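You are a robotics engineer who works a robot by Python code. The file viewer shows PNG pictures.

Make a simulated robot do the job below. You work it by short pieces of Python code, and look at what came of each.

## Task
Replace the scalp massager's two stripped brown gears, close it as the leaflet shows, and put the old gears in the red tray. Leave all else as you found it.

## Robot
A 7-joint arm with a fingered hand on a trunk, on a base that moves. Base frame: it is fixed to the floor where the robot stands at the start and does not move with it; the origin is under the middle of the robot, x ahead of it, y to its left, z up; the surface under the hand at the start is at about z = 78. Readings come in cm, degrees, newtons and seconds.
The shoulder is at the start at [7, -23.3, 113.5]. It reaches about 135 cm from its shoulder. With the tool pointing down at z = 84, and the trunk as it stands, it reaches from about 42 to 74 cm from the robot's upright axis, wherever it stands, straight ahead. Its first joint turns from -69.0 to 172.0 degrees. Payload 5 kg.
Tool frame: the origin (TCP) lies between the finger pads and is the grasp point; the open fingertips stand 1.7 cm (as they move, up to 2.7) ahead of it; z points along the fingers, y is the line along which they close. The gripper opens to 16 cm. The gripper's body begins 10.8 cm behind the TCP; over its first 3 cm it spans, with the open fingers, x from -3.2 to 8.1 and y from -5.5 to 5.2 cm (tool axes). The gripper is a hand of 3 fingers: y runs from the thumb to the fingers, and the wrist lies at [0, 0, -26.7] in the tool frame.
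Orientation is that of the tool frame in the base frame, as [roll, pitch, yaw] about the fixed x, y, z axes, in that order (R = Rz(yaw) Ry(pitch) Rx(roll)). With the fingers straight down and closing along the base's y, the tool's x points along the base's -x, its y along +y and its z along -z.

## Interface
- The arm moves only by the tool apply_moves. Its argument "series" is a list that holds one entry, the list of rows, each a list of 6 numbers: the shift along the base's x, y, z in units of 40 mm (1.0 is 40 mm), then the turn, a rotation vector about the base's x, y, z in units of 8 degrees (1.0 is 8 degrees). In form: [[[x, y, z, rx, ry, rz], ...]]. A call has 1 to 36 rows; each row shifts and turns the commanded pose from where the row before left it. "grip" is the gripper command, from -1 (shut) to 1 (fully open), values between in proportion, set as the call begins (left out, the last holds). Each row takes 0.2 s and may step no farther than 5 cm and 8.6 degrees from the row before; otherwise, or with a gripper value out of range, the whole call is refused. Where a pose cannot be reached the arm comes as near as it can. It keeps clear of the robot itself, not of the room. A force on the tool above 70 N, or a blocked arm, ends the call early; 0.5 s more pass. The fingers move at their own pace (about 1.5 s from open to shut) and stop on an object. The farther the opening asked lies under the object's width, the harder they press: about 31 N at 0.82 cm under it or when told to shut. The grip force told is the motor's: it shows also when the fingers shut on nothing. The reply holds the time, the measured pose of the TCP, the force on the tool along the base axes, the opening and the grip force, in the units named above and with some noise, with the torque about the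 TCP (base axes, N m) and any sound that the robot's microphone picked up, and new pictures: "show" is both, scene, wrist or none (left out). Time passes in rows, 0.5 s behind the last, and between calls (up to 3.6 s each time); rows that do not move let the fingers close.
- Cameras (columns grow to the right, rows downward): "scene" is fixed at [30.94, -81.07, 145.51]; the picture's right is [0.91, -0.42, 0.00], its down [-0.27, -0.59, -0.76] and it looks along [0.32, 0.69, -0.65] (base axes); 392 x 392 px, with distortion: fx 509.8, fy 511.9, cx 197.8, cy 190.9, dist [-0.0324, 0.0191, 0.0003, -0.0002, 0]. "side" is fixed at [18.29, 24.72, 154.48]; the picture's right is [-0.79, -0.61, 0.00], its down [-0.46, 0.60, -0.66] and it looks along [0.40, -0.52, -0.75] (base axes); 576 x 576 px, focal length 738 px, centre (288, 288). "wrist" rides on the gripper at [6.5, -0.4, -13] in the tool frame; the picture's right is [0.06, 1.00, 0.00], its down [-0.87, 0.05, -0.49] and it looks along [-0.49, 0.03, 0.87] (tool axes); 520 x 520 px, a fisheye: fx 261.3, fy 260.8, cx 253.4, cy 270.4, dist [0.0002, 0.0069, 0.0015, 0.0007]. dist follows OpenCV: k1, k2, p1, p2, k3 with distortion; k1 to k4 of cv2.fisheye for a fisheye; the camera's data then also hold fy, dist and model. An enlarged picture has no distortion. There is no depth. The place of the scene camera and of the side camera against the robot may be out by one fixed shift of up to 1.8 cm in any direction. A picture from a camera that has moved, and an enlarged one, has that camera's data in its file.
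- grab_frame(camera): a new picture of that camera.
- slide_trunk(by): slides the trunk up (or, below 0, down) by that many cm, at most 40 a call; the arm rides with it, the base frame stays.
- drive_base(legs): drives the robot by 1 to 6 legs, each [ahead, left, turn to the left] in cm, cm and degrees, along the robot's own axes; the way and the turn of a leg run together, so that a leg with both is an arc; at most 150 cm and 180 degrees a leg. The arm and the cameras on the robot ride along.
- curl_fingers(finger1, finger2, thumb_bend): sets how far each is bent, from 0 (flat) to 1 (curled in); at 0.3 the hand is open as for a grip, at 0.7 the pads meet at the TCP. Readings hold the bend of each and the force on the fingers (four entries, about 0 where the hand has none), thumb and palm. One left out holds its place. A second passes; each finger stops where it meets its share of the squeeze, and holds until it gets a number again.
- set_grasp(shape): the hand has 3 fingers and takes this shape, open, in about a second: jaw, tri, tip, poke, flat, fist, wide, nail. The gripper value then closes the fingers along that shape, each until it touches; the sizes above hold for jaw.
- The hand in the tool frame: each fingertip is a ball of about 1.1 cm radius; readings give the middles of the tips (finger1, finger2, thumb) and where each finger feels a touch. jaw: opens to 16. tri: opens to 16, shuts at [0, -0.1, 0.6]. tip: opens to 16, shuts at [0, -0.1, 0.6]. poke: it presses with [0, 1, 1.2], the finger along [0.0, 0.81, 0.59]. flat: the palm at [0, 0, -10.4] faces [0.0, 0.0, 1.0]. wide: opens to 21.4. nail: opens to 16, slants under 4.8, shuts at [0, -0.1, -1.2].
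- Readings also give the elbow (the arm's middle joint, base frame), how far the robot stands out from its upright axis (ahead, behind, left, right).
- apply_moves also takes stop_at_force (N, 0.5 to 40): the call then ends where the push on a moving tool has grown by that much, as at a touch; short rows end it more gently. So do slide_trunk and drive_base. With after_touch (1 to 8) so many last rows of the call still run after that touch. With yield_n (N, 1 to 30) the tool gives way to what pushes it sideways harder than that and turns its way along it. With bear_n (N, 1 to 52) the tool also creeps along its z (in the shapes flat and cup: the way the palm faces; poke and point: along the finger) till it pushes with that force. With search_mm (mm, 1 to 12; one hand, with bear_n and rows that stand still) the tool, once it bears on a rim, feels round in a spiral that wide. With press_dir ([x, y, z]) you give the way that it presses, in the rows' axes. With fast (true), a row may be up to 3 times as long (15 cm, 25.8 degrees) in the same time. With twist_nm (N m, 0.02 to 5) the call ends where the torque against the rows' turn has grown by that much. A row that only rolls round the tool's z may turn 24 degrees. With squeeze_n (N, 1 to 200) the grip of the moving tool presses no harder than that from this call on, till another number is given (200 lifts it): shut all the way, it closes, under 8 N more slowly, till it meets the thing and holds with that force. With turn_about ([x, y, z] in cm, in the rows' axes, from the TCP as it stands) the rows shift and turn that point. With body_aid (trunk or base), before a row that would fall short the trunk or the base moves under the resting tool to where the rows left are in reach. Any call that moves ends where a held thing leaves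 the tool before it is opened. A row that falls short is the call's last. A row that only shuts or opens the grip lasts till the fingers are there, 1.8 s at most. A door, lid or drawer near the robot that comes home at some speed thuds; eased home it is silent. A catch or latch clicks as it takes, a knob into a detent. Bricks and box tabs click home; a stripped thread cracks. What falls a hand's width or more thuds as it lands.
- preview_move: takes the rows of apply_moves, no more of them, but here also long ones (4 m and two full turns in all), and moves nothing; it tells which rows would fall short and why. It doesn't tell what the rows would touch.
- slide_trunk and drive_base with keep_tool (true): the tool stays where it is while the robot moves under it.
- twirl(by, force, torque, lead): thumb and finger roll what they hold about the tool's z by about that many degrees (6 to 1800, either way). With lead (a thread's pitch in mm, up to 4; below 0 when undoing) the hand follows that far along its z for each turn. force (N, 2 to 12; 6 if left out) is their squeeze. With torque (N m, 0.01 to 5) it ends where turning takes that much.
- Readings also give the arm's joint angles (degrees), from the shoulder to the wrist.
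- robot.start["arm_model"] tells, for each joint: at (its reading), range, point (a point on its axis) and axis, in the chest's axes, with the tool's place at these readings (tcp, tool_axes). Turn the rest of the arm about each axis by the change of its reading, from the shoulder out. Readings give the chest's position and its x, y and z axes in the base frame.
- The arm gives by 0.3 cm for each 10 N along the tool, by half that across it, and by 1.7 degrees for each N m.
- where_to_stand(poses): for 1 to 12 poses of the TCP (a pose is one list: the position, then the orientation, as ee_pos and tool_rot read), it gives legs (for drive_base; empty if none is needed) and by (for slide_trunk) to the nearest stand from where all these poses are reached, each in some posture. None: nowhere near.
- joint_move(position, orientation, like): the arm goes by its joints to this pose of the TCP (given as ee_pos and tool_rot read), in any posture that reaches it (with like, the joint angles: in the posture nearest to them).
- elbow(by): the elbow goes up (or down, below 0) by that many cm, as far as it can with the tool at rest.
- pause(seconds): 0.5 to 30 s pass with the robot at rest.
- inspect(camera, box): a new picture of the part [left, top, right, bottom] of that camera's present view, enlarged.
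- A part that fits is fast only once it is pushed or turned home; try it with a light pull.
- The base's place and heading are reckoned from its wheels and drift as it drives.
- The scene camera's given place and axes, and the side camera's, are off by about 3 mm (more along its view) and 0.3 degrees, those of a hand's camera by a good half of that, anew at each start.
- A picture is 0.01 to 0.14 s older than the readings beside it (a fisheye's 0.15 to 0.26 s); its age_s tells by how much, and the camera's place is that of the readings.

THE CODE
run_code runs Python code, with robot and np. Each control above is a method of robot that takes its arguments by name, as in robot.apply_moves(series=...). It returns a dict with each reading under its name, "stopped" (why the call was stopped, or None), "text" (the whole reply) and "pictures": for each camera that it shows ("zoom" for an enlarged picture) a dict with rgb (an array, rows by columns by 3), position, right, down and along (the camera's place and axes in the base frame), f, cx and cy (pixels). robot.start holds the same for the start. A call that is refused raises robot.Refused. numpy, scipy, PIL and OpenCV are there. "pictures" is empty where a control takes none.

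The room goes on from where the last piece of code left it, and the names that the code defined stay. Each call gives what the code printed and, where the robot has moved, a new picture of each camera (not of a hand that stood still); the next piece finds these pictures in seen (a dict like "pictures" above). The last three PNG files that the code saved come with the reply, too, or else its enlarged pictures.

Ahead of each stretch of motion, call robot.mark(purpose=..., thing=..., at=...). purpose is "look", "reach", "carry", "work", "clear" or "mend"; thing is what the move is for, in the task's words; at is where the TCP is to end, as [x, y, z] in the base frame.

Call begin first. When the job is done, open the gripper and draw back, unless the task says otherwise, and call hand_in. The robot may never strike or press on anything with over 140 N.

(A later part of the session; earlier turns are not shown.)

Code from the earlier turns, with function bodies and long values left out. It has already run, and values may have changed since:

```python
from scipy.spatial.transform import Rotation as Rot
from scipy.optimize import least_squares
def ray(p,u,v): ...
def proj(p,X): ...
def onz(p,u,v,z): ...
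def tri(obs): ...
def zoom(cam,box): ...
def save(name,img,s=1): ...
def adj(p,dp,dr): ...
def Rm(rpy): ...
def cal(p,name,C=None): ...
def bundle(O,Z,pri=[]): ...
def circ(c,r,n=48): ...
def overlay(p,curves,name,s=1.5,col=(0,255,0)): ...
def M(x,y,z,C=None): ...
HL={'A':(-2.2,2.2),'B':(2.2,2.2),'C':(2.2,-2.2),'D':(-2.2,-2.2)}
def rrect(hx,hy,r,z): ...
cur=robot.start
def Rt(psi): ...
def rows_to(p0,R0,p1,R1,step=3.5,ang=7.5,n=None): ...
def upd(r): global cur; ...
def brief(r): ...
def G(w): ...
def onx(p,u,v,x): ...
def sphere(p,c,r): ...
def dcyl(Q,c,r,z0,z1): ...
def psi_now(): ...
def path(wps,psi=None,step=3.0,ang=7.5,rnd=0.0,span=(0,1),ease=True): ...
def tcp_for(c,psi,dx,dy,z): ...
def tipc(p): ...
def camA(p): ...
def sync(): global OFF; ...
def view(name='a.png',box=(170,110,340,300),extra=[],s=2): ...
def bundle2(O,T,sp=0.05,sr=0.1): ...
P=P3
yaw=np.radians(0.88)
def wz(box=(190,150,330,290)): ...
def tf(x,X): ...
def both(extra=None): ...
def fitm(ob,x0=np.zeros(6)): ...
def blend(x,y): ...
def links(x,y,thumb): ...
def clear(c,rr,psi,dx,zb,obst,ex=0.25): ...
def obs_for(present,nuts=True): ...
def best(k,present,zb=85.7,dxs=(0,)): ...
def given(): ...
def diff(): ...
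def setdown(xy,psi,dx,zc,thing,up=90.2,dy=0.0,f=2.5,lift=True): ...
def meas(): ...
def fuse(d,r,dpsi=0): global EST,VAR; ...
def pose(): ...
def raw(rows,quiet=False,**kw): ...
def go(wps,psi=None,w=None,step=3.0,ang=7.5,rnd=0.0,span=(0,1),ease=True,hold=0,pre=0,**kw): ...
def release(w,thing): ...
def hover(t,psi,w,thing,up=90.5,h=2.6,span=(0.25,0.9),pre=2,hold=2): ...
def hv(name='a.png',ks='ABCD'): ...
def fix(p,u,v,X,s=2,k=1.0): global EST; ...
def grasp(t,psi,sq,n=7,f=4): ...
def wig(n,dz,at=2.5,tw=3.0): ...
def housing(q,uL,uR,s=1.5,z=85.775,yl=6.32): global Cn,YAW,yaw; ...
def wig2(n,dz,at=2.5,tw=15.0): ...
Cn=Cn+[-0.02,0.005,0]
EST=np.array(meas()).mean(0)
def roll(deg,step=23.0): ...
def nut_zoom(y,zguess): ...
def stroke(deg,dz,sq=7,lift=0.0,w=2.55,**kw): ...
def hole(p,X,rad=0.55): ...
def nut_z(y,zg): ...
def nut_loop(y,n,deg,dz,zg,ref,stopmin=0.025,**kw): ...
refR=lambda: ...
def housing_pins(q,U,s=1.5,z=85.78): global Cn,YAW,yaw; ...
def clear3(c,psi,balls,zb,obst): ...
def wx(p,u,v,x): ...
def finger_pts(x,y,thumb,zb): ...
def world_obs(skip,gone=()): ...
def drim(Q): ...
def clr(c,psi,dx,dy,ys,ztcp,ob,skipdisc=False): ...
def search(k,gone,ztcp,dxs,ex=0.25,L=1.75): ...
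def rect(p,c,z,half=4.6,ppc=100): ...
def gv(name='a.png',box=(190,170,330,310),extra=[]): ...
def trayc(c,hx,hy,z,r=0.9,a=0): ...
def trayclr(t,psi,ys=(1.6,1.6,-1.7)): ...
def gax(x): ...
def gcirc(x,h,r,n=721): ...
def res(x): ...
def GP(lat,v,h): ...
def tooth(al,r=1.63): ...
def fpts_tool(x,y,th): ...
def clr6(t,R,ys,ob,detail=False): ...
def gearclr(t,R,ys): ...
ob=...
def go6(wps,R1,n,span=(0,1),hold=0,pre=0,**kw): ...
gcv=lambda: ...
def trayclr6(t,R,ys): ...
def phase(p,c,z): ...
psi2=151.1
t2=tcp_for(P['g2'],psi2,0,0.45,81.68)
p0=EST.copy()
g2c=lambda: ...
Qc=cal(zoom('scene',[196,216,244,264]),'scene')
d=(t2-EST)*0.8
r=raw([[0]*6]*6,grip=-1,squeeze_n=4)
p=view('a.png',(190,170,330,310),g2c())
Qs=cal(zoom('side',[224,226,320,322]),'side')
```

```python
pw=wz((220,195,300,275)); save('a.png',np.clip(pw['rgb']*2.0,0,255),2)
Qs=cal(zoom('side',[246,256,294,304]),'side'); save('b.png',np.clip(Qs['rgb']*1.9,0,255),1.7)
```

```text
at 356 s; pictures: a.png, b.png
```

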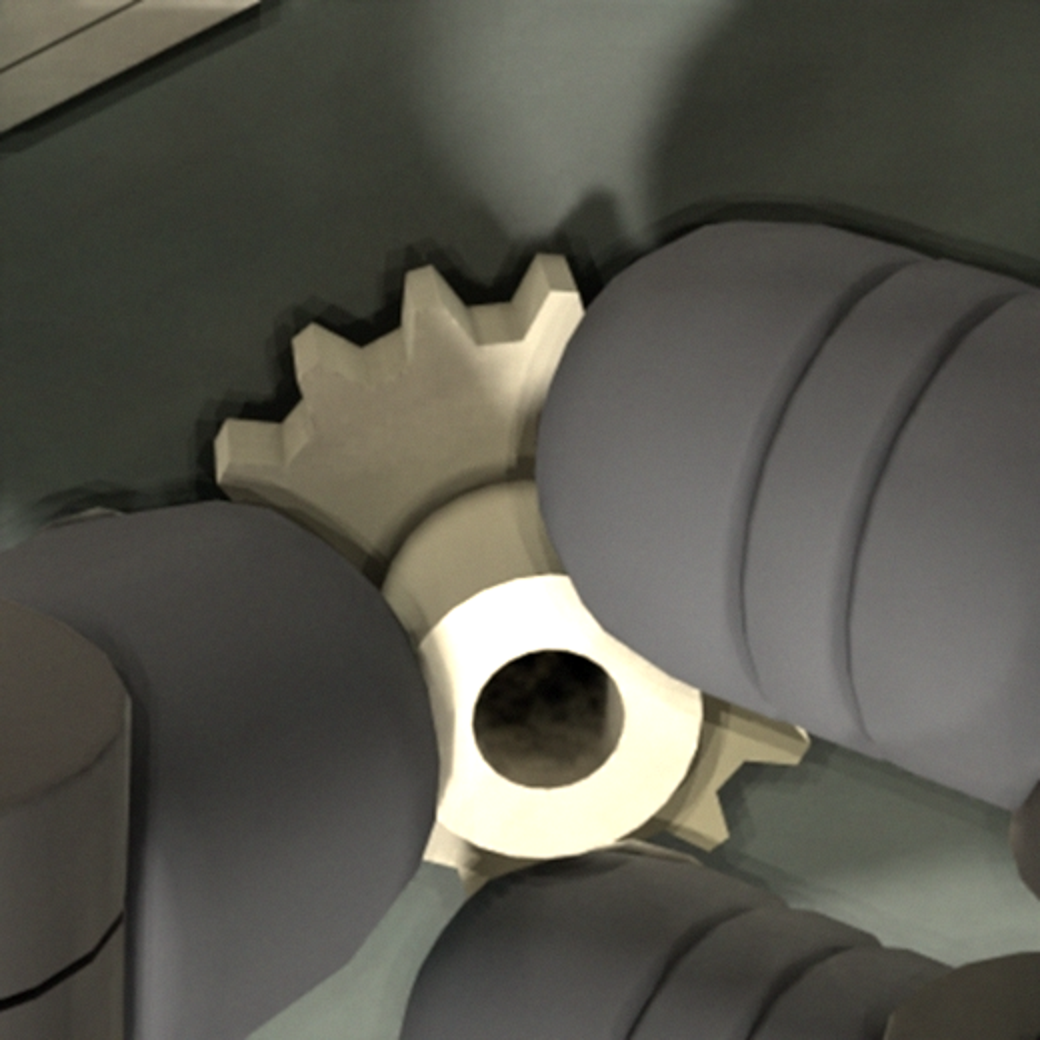

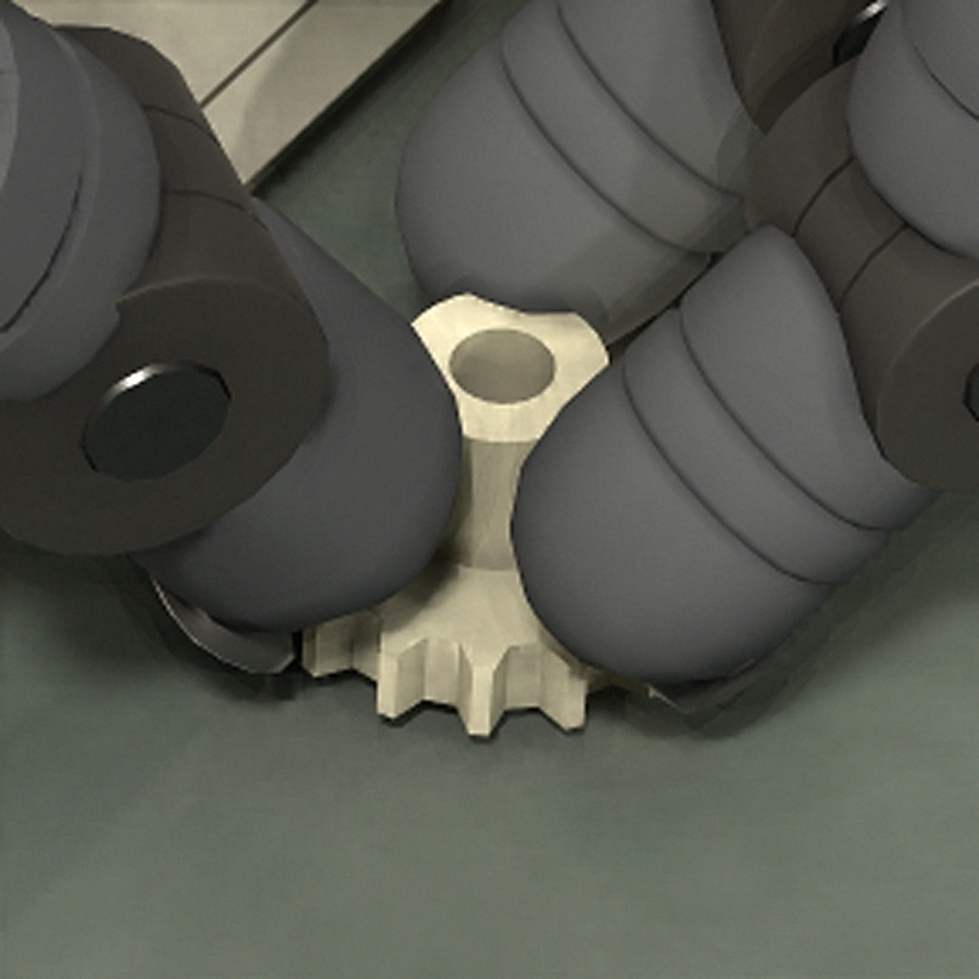

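```python
def gpose(x): return x[:3],Rot.from_rotvec([x[3],x[4],0])*Rot.from_euler('z',x[5])
def gpts(x,h,r=1.63):
    c,R=gpose(x); t=np.radians(22.5*np.arange(16)); return c+R.apply(np.c_[r*np.cos(t),r*np.sin(t),np.full(16,h)])
def gfit(obs,x0,zprior=None,wcam=None):
    def res(x):
        o=[]; c,R=gpose(x)
        for p_,s,bore,top,bot in obs:
            off=np.r_[x[6:8],0] if p_ is wcam else 0
            if bore is not None: o+=list((proj(p_,(c+R.apply([0,0,1.78])+off)[None])[0]*s-bore)*2)
            for h,U in((0.57,top),(0,bot)):
                Q=proj(p_,gpts(x,h)+off)*s
                for u in U: o+=list(Q[np.linalg.norm(Q-u,axis=1).argmin()]-u)
        o+=list(x[6:8]*20)
        if zprior is not None: o.append((x[2]-zprior)*40)
        return np.array(o)
    best=min((least_squares(res,np.r_[x0,0,0,np.radians(ph),0,0]) for ph in (0,7,15)),key=lambda s:s.cost); x=best.x
    c,R=gpose(x); _,Rt_=pose(); off=np.r_[x[6:8],0]
    print('bottom',c,'tilt vec',np.degrees(R.apply([0,0,1])[:2]),'phase',np.degrees(x[5])%22.5,'camoff',x[6:8],'rms',np.sqrt(np.mean(best.fun**2)))
    cb=Rt_.inv().apply(c+off-EST); ax=Rt_.inv().apply(R.apply([0,0,1]))
    print('tool: bottom',cb,'axis',ax); return x,cb,ax
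xg,cb,ax=gfit([(pw,2,(548,718),[(564,293),(423,313),(308,376),(224,476),(803,745),(720,843)],[(549,255),(418,268),(303,330),(220,428)]),
        (Qs,1.7,(502,366),[(391,653),(482,669),(575,664)],[(387,716),(479,735),(571,729),(310,674)])],[60.55,-26.55,79.25],79.25,pw)
```

```text
bottom [ 60.714 -26.576  79.315] tilt vec [-1.703 -4.308] phase 13.848065595510798 camoff [-0.049  0.07 ] rms 2.6148613597737707
tool: bottom [0.168 0.248 2.388] axis [ 0.005  0.077 -0.997]
at 356 s; pictures: none, as the robot has not moved
```

```python
psiP=116.5; tP=M(0,0,0)-Rt(psiP).apply([cb[0],cb[1],0]); tP[2]=86.2; p0=EST.copy()
robot.mark(purpose='carry',thing='new gear',at=list(tP))
r=go([p0+[0,0,3.0],[56,-15,89.6],[tP[0],tP[1],89.9],[tP[0],tP[1],87.35]],psiP,step=2.6,ang=7.5,rnd=1.5,span=(0.25,0.88),hold=2)
pw=wz((215,185,305,275)); overlay(dict(pw,rgb=np.clip(pw['rgb']*1.7,0,255)),[M(*HL[k],85.78)[None] for k in 'ABCD']+[M(0,0,84.45)[None]],'a.png',2)
Qc=cal(zoom('scene',[96,132,144,180]),'scene'); overlay(dict(Qc,rgb=np.clip(Qc['rgb']*1.7,0,255)),[M(*HL[k],85.78)[None] for k in 'ABCD']+[M(0,0,84.45)[None]],'c.png',2.5)
Qs=cal(zoom('side',[135,405,231,501]),'side'); save('b.png',np.clip(Qs['rgb']*1.7,0,255),1.7)
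```

```text
t 359.4 pos [50.69, 0.69, 87.33] rot [179.8, -0.3, -63.7] F [0.6, -0.8, 0.9] T [0.02, -0.03, -0.03] w 0.12 ff 2.3 stop None
   tips [[1.5, 1.27, 0.6], [-1.53, 0.79, 0.49], [-0.08, -1.18, 0.51]] ffs [2.1, 0.1, 0.0, 0.0, 2.2, 0.0] J [121.0, 18.9, -109.7, 132.5, -64.2, 15.7, -4.4]
   >> mean force: [0.06, 0.19, -0.31]
   >> touch: [[0.81, 0.79, 0.57], -, [0.21, -0.17, 0.64]]
   >> joints allow a turn about the tool's z of: [170.0, -170.0]
   pred [50.731  0.779 87.35 ] read-pred [-0.041 -0.089 -0.02 ] cam-pred [-0.023 -0.148  0.038] EST [50.706  0.687 87.357]
at 359 s; pictures: scene, wrist, side, a.png, c.png, b.png
```

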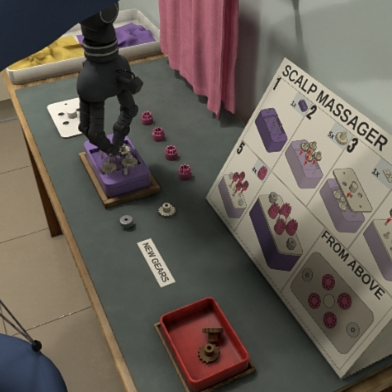

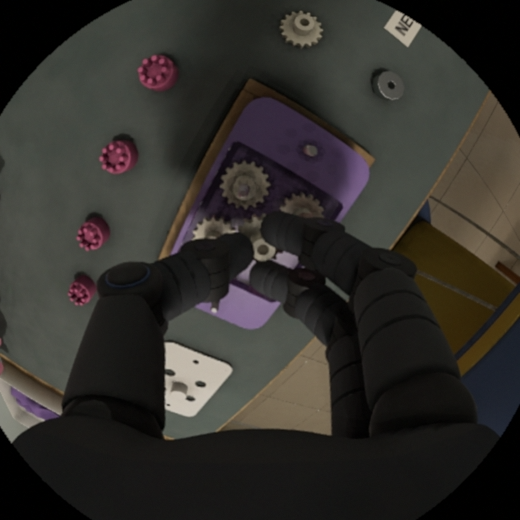

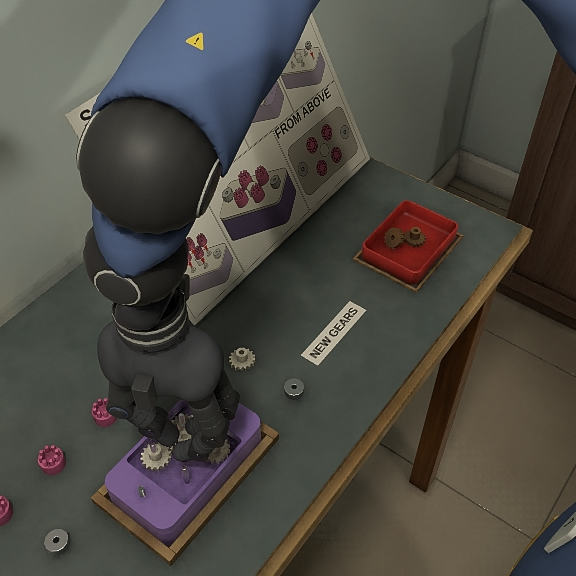

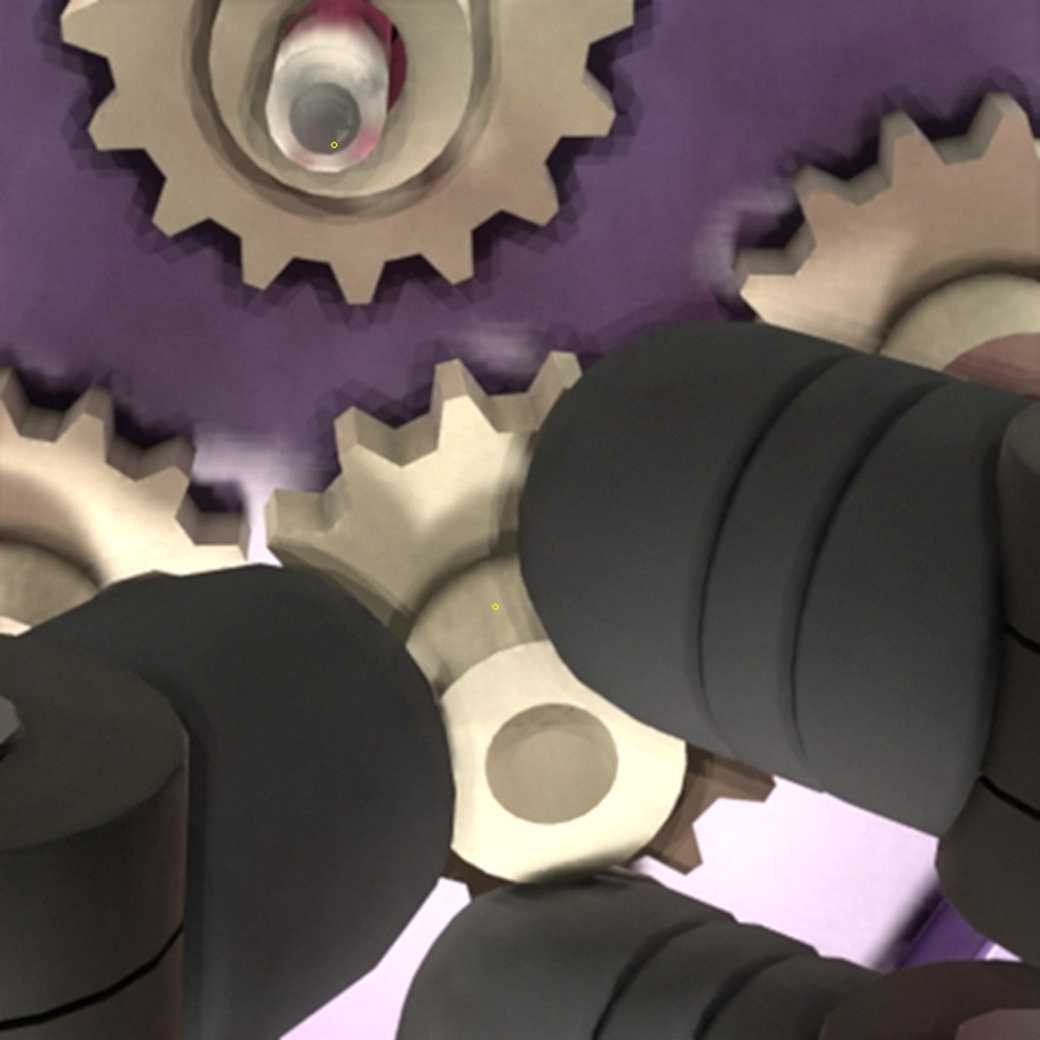

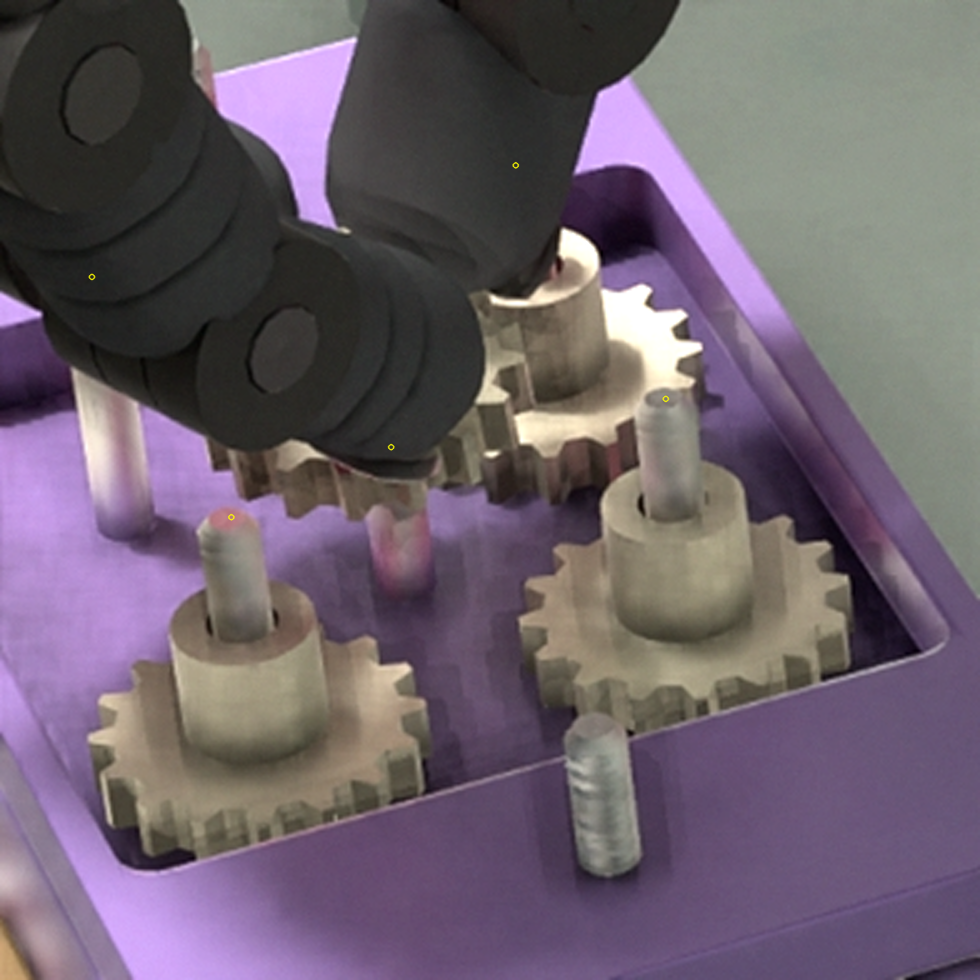

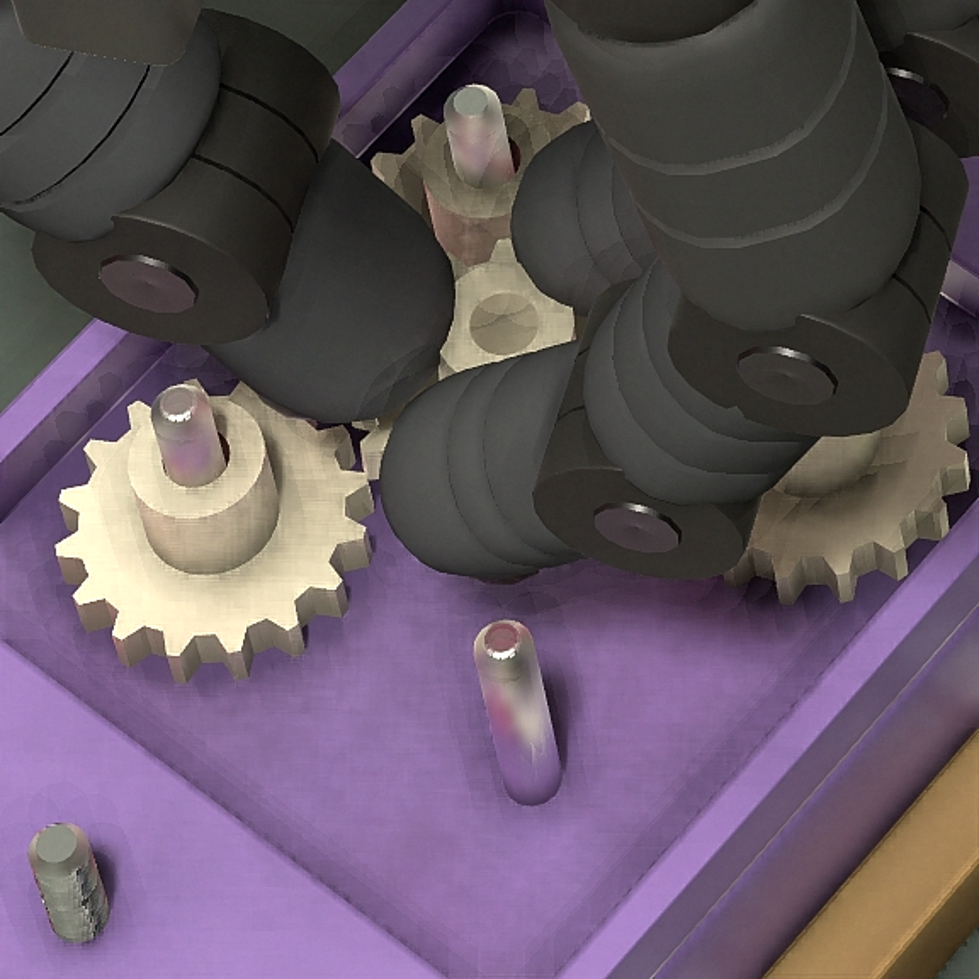

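```python
fix(pw,324,118,M(*HL['C'],85.78)); pw=wz((215,185,305,275))
for k,u in dict(A=(501,638),B=(176,402),C=(471,103)).items(): print(k,onz(Qs,u[0]/1.7,u[1]/1.7,85.78)-M(*HL[k],85.78))
xg,cb,ax=gfit([(pw,2,(551,763),[(460,397),(348,448),(273,537),(770,787),(695,866)],[(563,353),(447,361),(347,411),(271,497)]),
        (Qs,1.7,(504,325),[],[]),(Qc,2.5,None,[],[(243,497),(297,517),(358,519),(470,486),(506,452)])],[50.6,0.45,84.95],None,pw)
print('error vs pin',xg[:3]-M(0,0,84.45))
overlay(dict(Qc,rgb=np.clip(Qc['rgb']*1.7,0,255)),[a[None] for a in gpts(xg,0)],'c.png',2.5)
```

```text
fix [-0.108  0.09   0.   ]
A [0.005 0.013 0.   ]
B [0.03  0.028 0.   ]
C [-0.006  0.015  0.   ]
bottom [50.384  0.438 84.93 ] tilt vec [-3.701 -0.473] phase 22.212560782557993 camoff [0.005 0.041] rms 3.2469225318090946
tool: bottom [0.162 0.311 2.429] axis [-0.016  0.065 -0.998]
error vs pin [-0.199 -0.08   0.48 ]
at 359 s; pictures: c.png
```

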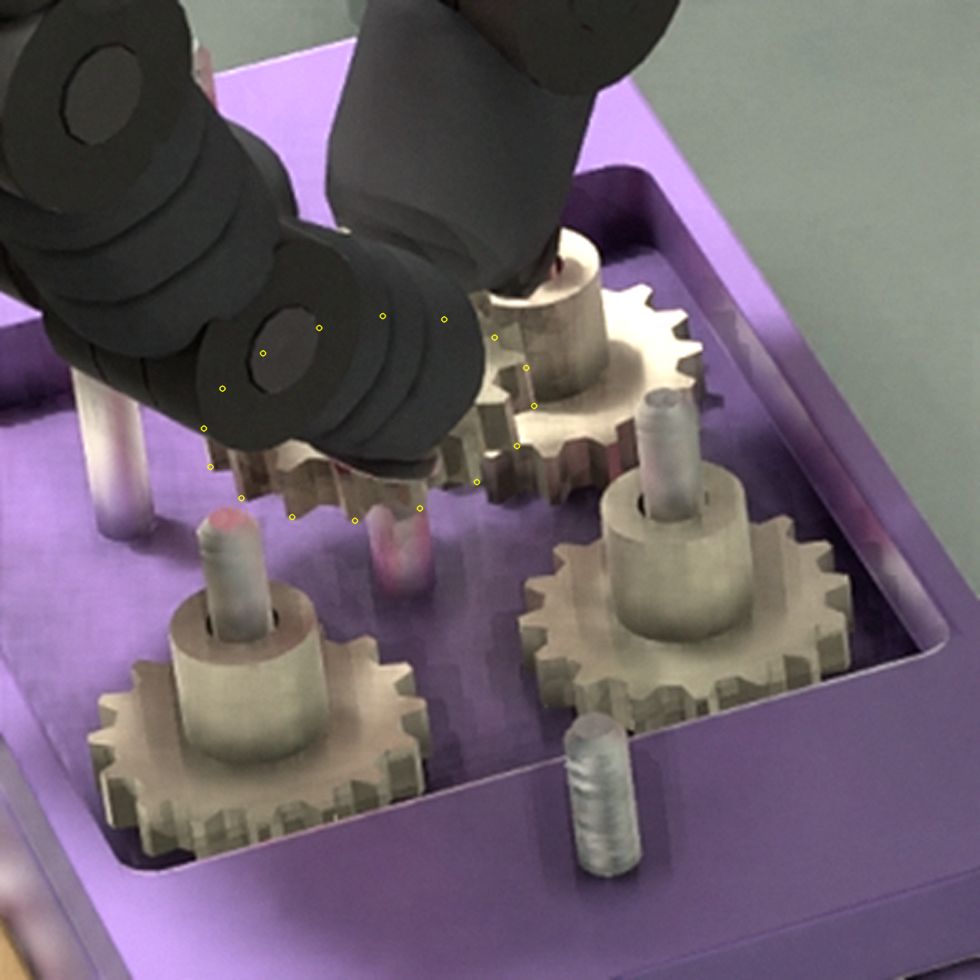

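```python
for z in (86.25,86.1):
  for psi in (116,118,120,122):
    R=Rt(psi); t=M(0,0,z)-R.apply([0.16+0.07,0.34,0])*0-R.apply([0.16,0.34,0])+R.apply([0.0,0,0])
    def c6(ys,xs=(1.5,-1.53,-0.08)):
        out=[]
        for x,y,th in zip(xs,ys,(0,0,1)):
            F=fpts_tool(x,y,th); W=t+R.apply(F[:,:3]); Q=Rot.from_euler('z',-yaw).apply(W-Cn)
            out.append(round(float(min((dcyl(Q,*o)-F[:,3]).min() for o in ob)),2))
        return out
    print(z,psi,c6((1.27,0.8,-1.18)),c6((1.5,1.5,-1.45)))
```

```text
86.25 116 [0.0, -0.04, 0.07] [-0.14, -0.08, -0.12]
86.25 118 [0.05, -0.03, 0.05] [-0.09, -0.03, -0.14]
86.25 120 [0.1, -0.01, 0.04] [-0.05, 0.02, -0.17]
86.25 122 [0.15, 0.01, 0.03] [0.01, 0.07, -0.18]
86.1 116 [-0.1, -0.09, 0.0] [-0.26, -0.08, -0.2]
86.1 118 [-0.06, -0.06, -0.02] [-0.21, -0.03, -0.23]
86.1 120 [-0.02, -0.02, -0.03] [-0.15, 0.02, -0.25]
86.1 122 [0.03, -0.0, -0.04] [-0.09, 0.07, -0.27]
at 359 s; pictures: none, as the robot has not moved
```

```python
psiP=121.5; EST[:2]+=-xg[6:8]   # gear place is taken from the fixed cameras
tP=M(0,0,0)+[0.01,0.015,0]-Rt(psiP).apply([cb[0],cb[1],0]); tP[2]=87.05; print(EST,tP)
r=go([tP],psiP,step=0.2,ease=False,ang=3,hold=2)
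pw=wz((215,185,305,275)); overlay(dict(pw,rgb=np.clip(pw['rgb']*1.7,0,255)),[M(*HL[k],85.78)[None] for k in 'ABCD']+[M(0,0,84.45)[None]],'a.png',2)
Qc=cal(zoom('scene',[96,132,144,180]),'scene'); overlay(dict(Qc,rgb=np.clip(Qc['rgb']*1.7,0,255)),[M(*HL[k],85.78)[None] for k in 'ABCD']+[M(0,0,84.45)[None]],'c.png',2.5)
Qs=cal(zoom('side',[135,405,231,501]),'side'); save('b.png',np.clip(Qs['rgb']*1.7,0,255),1.7)
```

```text
[50.593  0.736 87.357] [50.774  0.834 87.05 ]
t 360.2 pos [50.96, 0.91, 86.91] rot [179.9, 0.1, -58.5] F [0.5, 0.5, 0.1] T [-0.04, -0.02, -0.03] w 0.12 ff 3.1 stop None
   tips [[1.5, 1.27, 0.6], [-1.53, 0.79, 0.49], [-0.08, -1.18, 0.51]] ffs [2.1, 0.0, 0.0, 0.1, 2.2, 0.0] J [120.6, 19.0, -110.0, 132.3, -63.9, 15.2, -9.8]
   >> mean force: [-0.07, -0.38, 0.17]
   >> touch: [[0.86, 0.73, 0.59], -, [0.12, -0.15, 0.59]]
   >> joints allow a turn about the tool's z of: [180.0, -160.0]
   pred [50.774  0.834 87.05 ] read-pred [ 0.186  0.076 -0.14 ] cam-pred [-0.013 -0.08  -0.148] EST [50.794  0.834 86.982]
at 360 s; pictures: scene, wrist, side, a.png, c.png, b.png
```

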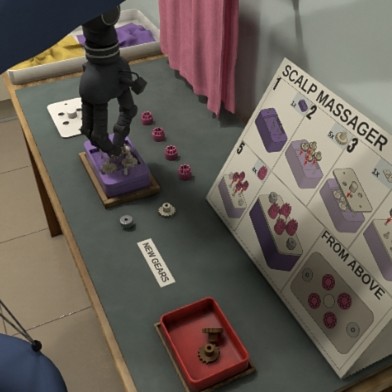

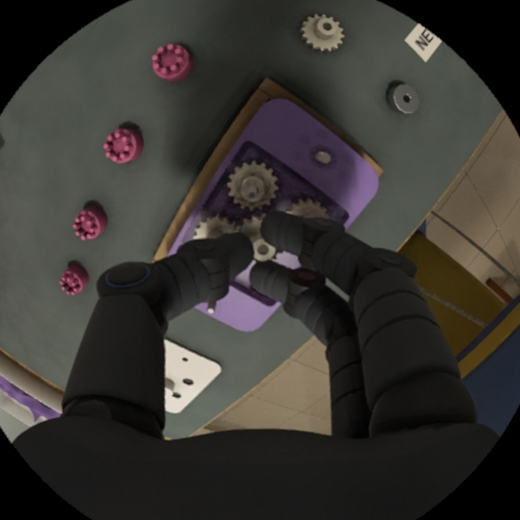

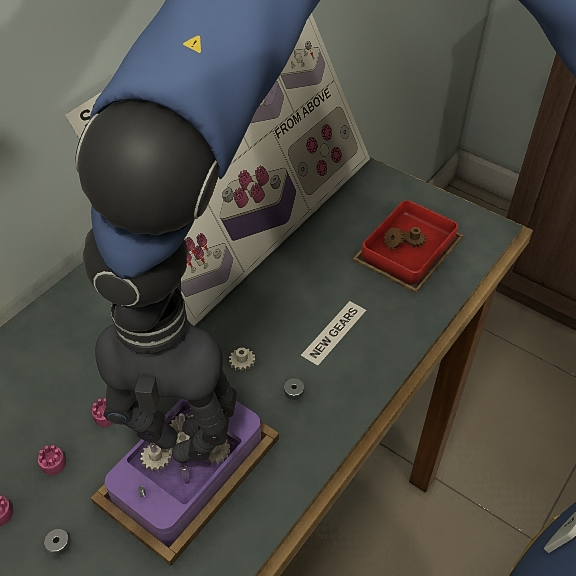

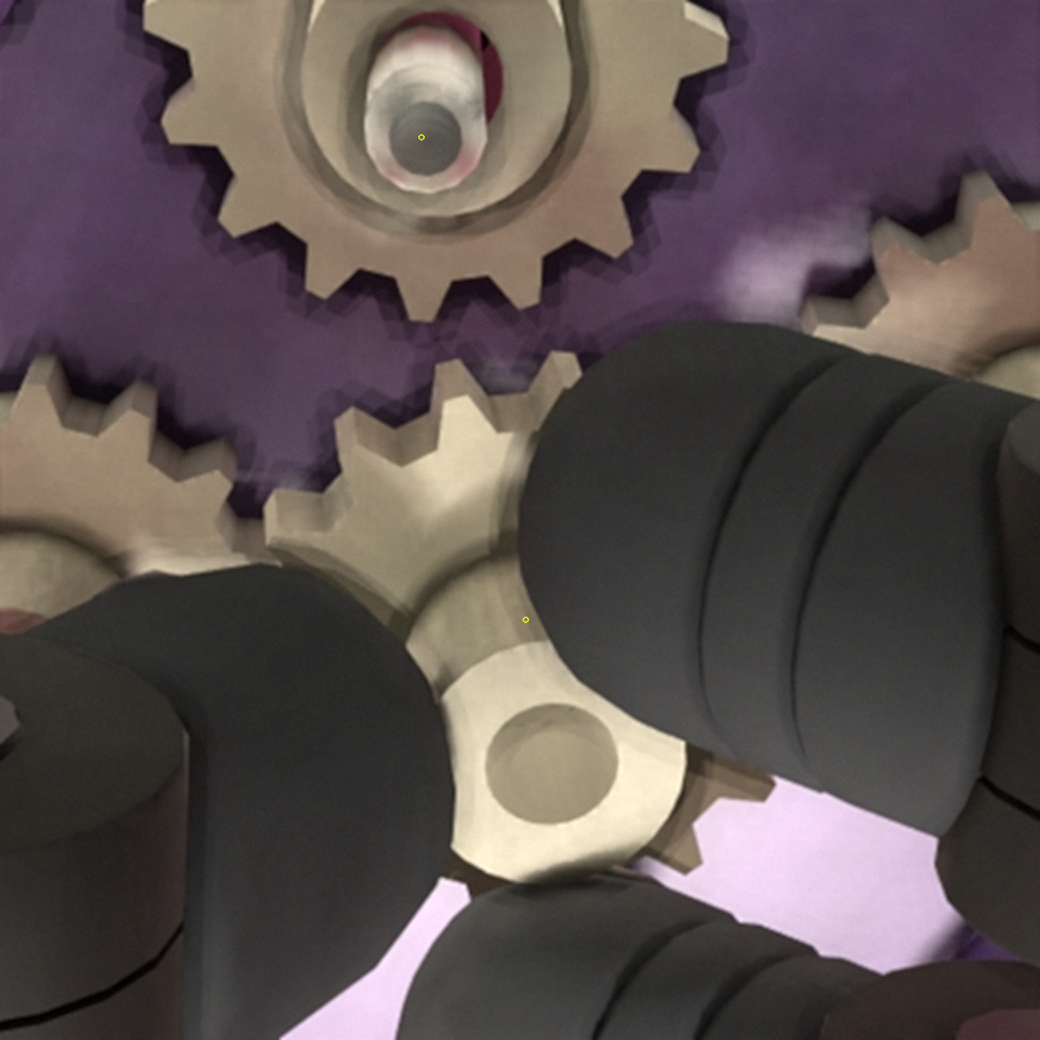

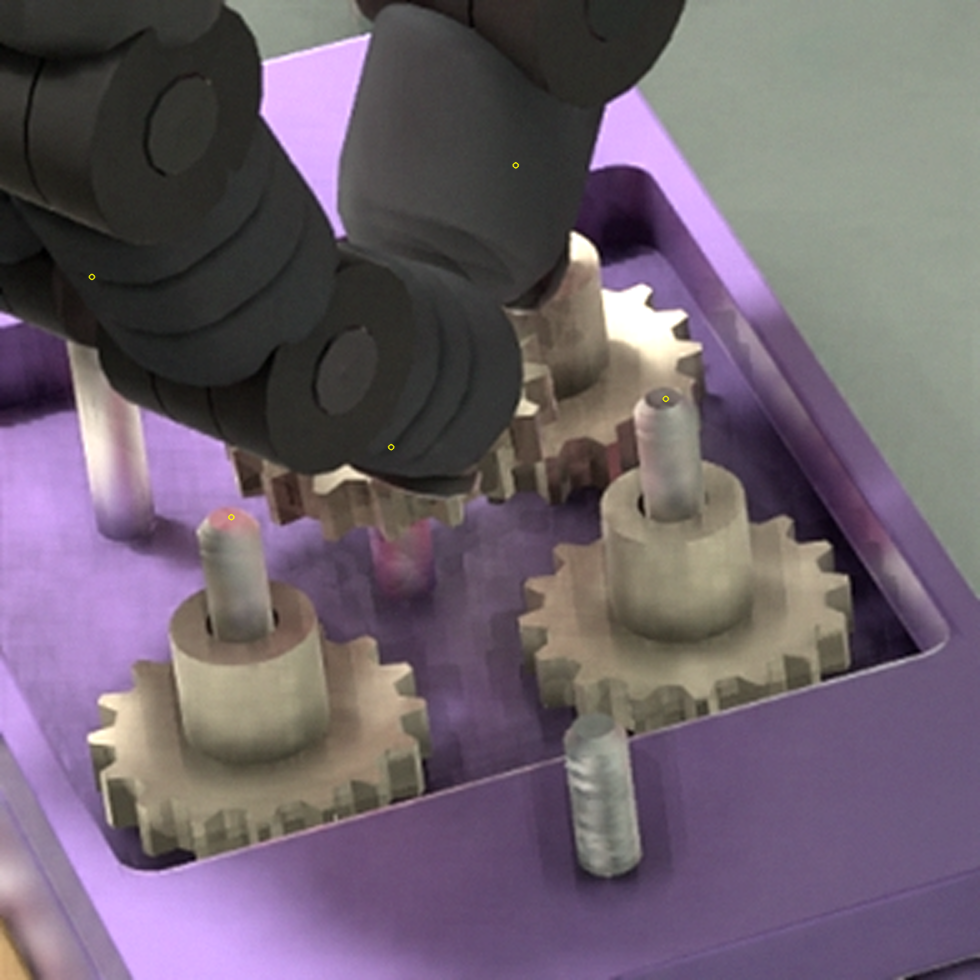

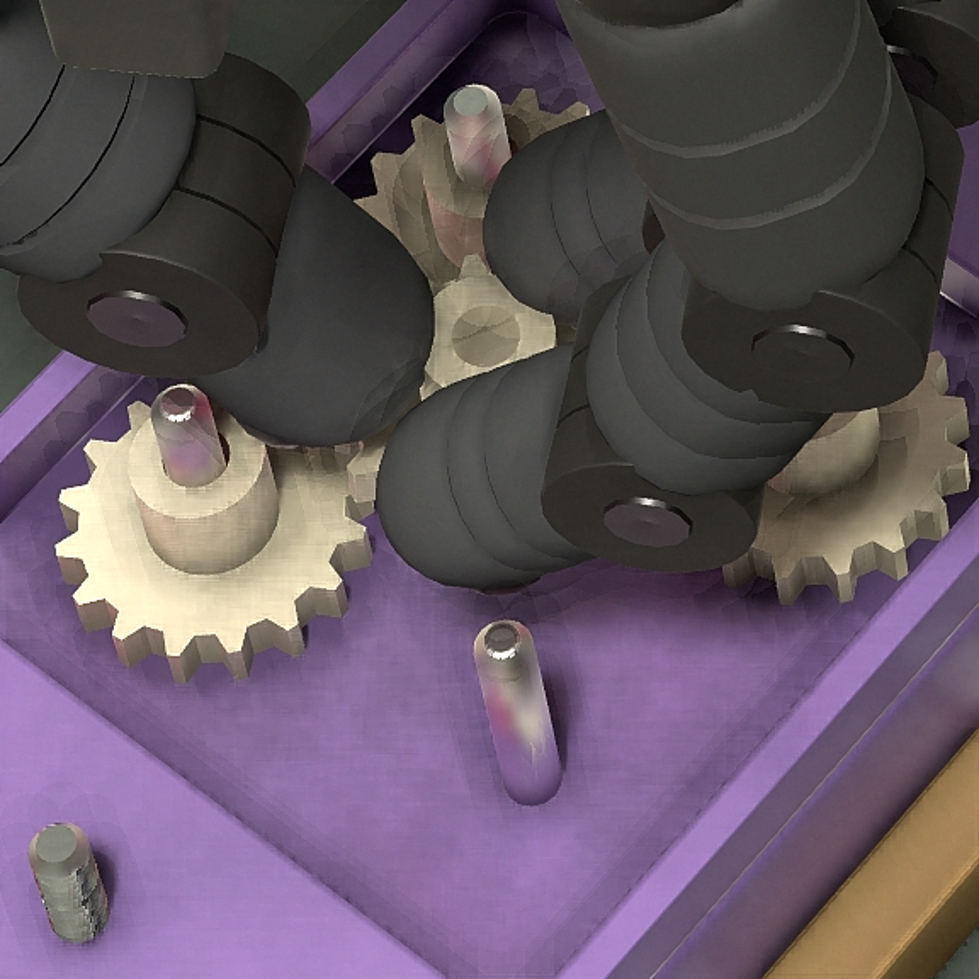

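```python
fix(pw,425,138,M(*HL['C'],85.78)); pw=wz((215,185,305,275))
xg,cb,ax=gfit([(pw,2,(551,763),[(460,397),(348,448),(273,537),(770,787),(695,866)],[(563,353),(447,361),(347,411),(271,497)]),
        (Qs,1.7,(485,336),[],[]),(Qc,2.5,None,[],[(283,522),(336,539),(396,539),(455,526),(499,500)])],[50.6,0.5,84.55],None,pw)
print('error vs pin',xg[:3]-M(0,0,84.45))
```

```text
fix [0.016 0.007 0.   ]
bottom [50.633  0.541 84.558] tilt vec [-3.746 -1.266] phase 4.7964396363412645 camoff [-0.005  0.   ] rms 3.3321823561203994
tool: bottom [0.165 0.306 2.424] axis [-0.017  0.069 -0.997]
error vs pin [0.05  0.023 0.108]
at 360 s; pictures: 531_zoom.png
```

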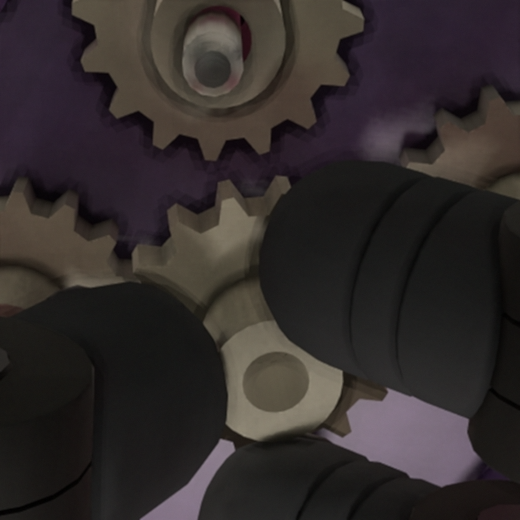

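```python
r=raw([[0,0,-0.15/4,0,0,0]]*5+[[0]*6]*2,stop_at_force=1.5)
pw=wz((215,185,305,275)); overlay(dict(pw,rgb=np.clip(pw['rgb']*1.7,0,255)),[M(*HL[k],85.78)[None] for k in 'ABCD']+[M(0,0,84.45)[None]],'a.png',2)
Qc=cal(zoom('scene',[96,132,144,180]),'scene'); overlay(dict(Qc,rgb=np.clip(Qc['rgb']*1.7,0,255)),[M(*HL[k],85.78)[None] for k in 'ABCD'],'c.png',2.5)
Qs=cal(zoom('side',[135,405,231,501]),'side'); save('b.png',np.clip(Qs['rgb']*1.7,0,255),1.7)
```

```text
t 362.1 pos [51.03, 0.98, 86.32] rot [179.9, 0.1, -58.6] F [-0.4, -0.8, -0.3] T [-0.01, -0.06, 0.0] w 0.14 ff 2.8 stop stopped in row 7: the force on the tool changed by as much as was asked; the commanded pose now lies on the row's line, as far along as the tool got
   tips [[1.5, 1.27, 0.6], [-1.53, 0.79, 0.49], [-0.08, -1.18, 0.51]] ffs [2.4, 0.2, 0.0, 0.0, 3.1, 0.1] J [120.0, 18.8, -110.2, 132.2, -63.9, 14.4, -9.7]
   >> mean force: [-0.29, -0.68, 1.11]
   >> touch: [[0.82, 0.87, 0.55], -, [0.09, -0.7, 0.53]]
   >> joints allow a turn about the tool's z of: [180.0, -160.0]
   >> stopped in row 7: the force on the tool changed by as much as was asked; the commanded pose now lies on the row's line, as far along as the tool got
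   pred [50.81   0.841 86.232] read-pred [0.22  0.139 0.088] cam-pred [0.05 0.   0.11] EST [50.84   0.856 86.331]
at 362 s; pictures: scene, wrist, side, a.png, c.png, b.png
```

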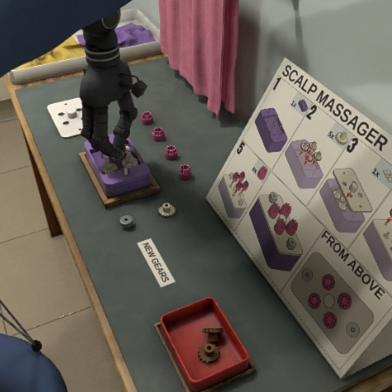

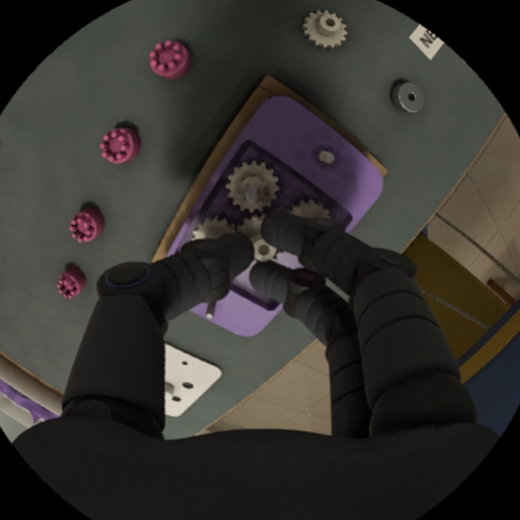

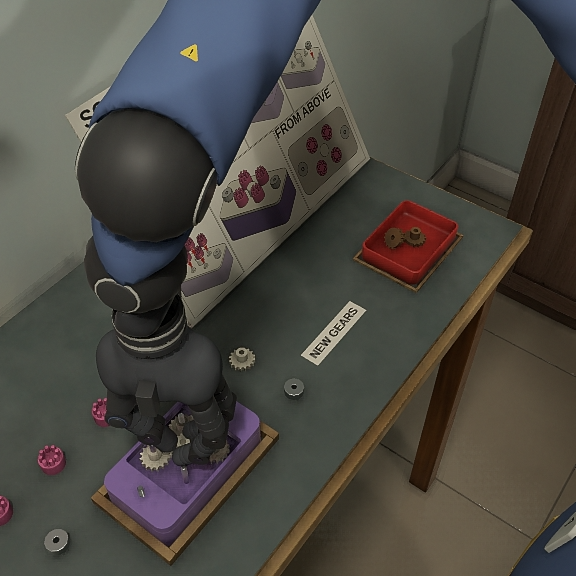

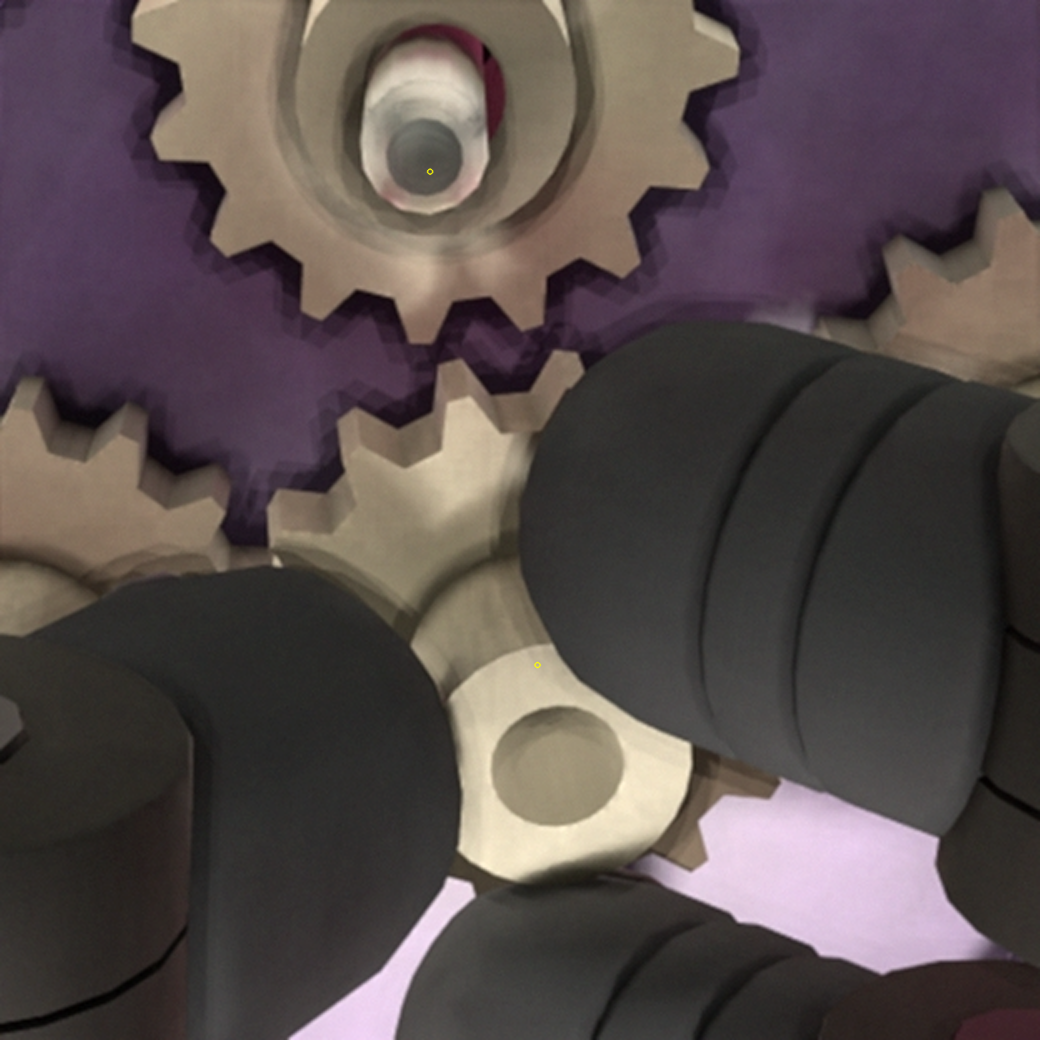

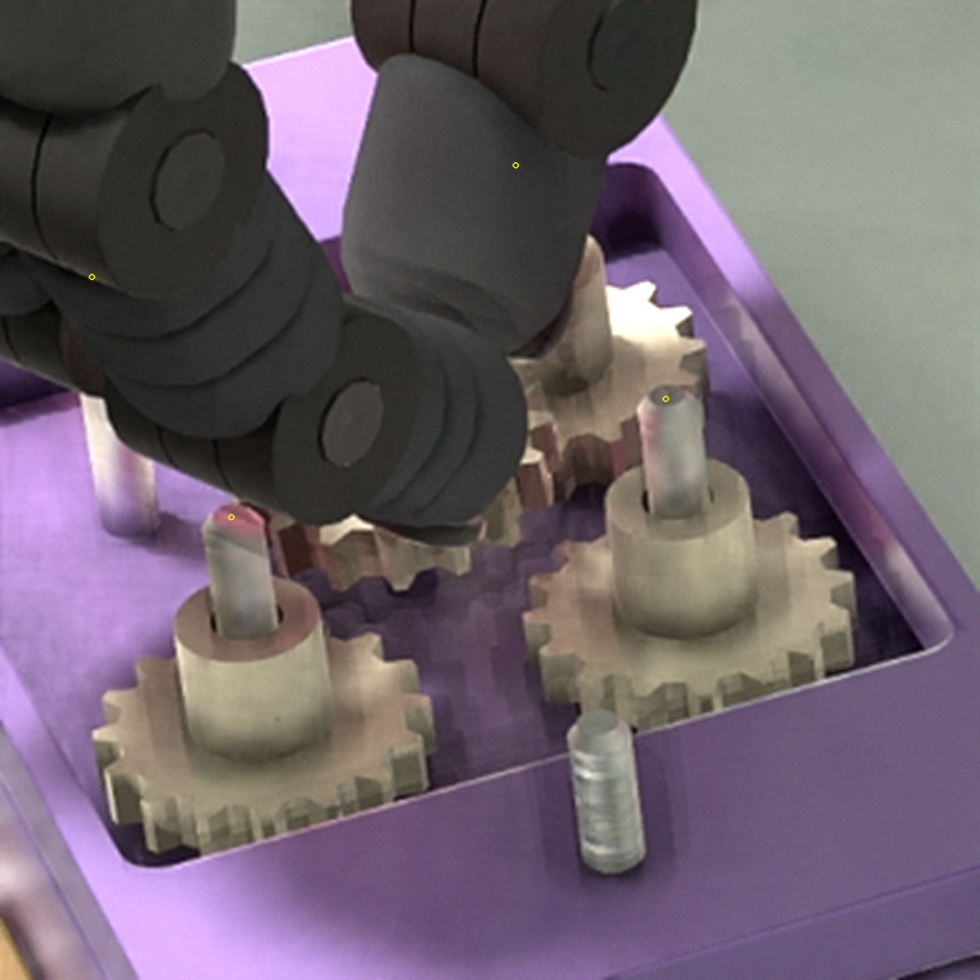

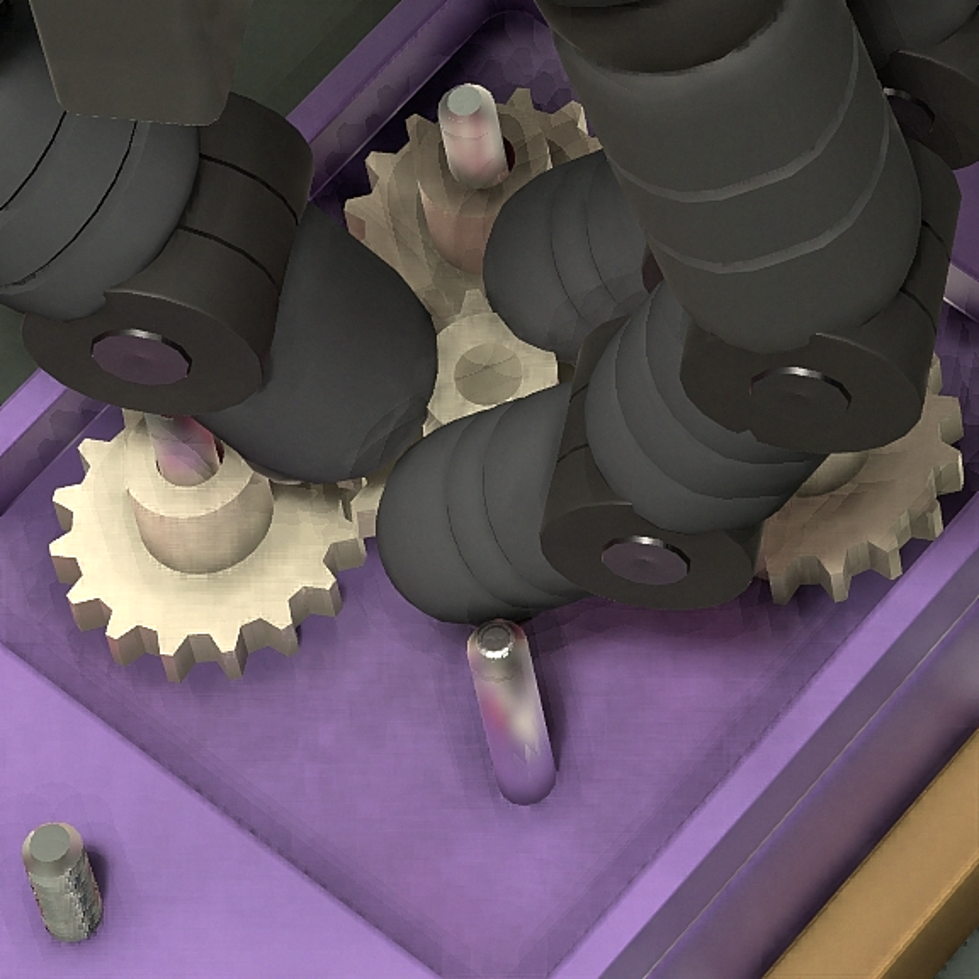

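```python
print(cur['bend'])
robot.mark(purpose='clear',thing='new gear',at=[EST[0],EST[1],89])
r=upd(robot.curl_fingers(finger1=0.672,finger2=0.68)); brief(r)
pw=wz((215,185,305,275)); overlay(dict(pw,rgb=np.clip(pw['rgb']*1.7,0,255)),[M(*HL[k],85.78)[None] for k in 'ABCD']+[M(0,0,84.45)[None]],'a.png',2)
Qc=cal(zoom('scene',[96,132,144,180]),'scene'); overlay(dict(Qc,rgb=np.clip(Qc['rgb']*1.7,0,255)),[M(*HL[k],85.78)[None] for k in 'ABCD'],'c.png',2.5)
```

```text
[0.69, 0.71, 0.7]
t 363.4 pos [51.03, 0.99, 86.33] rot [179.9, 0.1, -58.6] F [0.5, -1.0, 0.8] T [-0.01, 0.03, -0.01] w 1.67 ff 0.6 stop None
   tips [[1.47, 1.62, 0.62], [-1.43, 1.36, 0.57], [0.08, -1.13, 0.53]] ffs [0.0, 0.6, 0.0, 0.1, 0.6, 0.1] J [120.0, 18.8, -110.2, 132.2, -63.9, 14.4, -9.7]
   >> mean force: [0.29, -1.1, 0.71]
   >> touch: [-, [-2.51, 1.31, 0.68], [-0.38, -2.37, 0.77]]
at 363 s; pictures: scene, wrist, side, a.png, c.png
```

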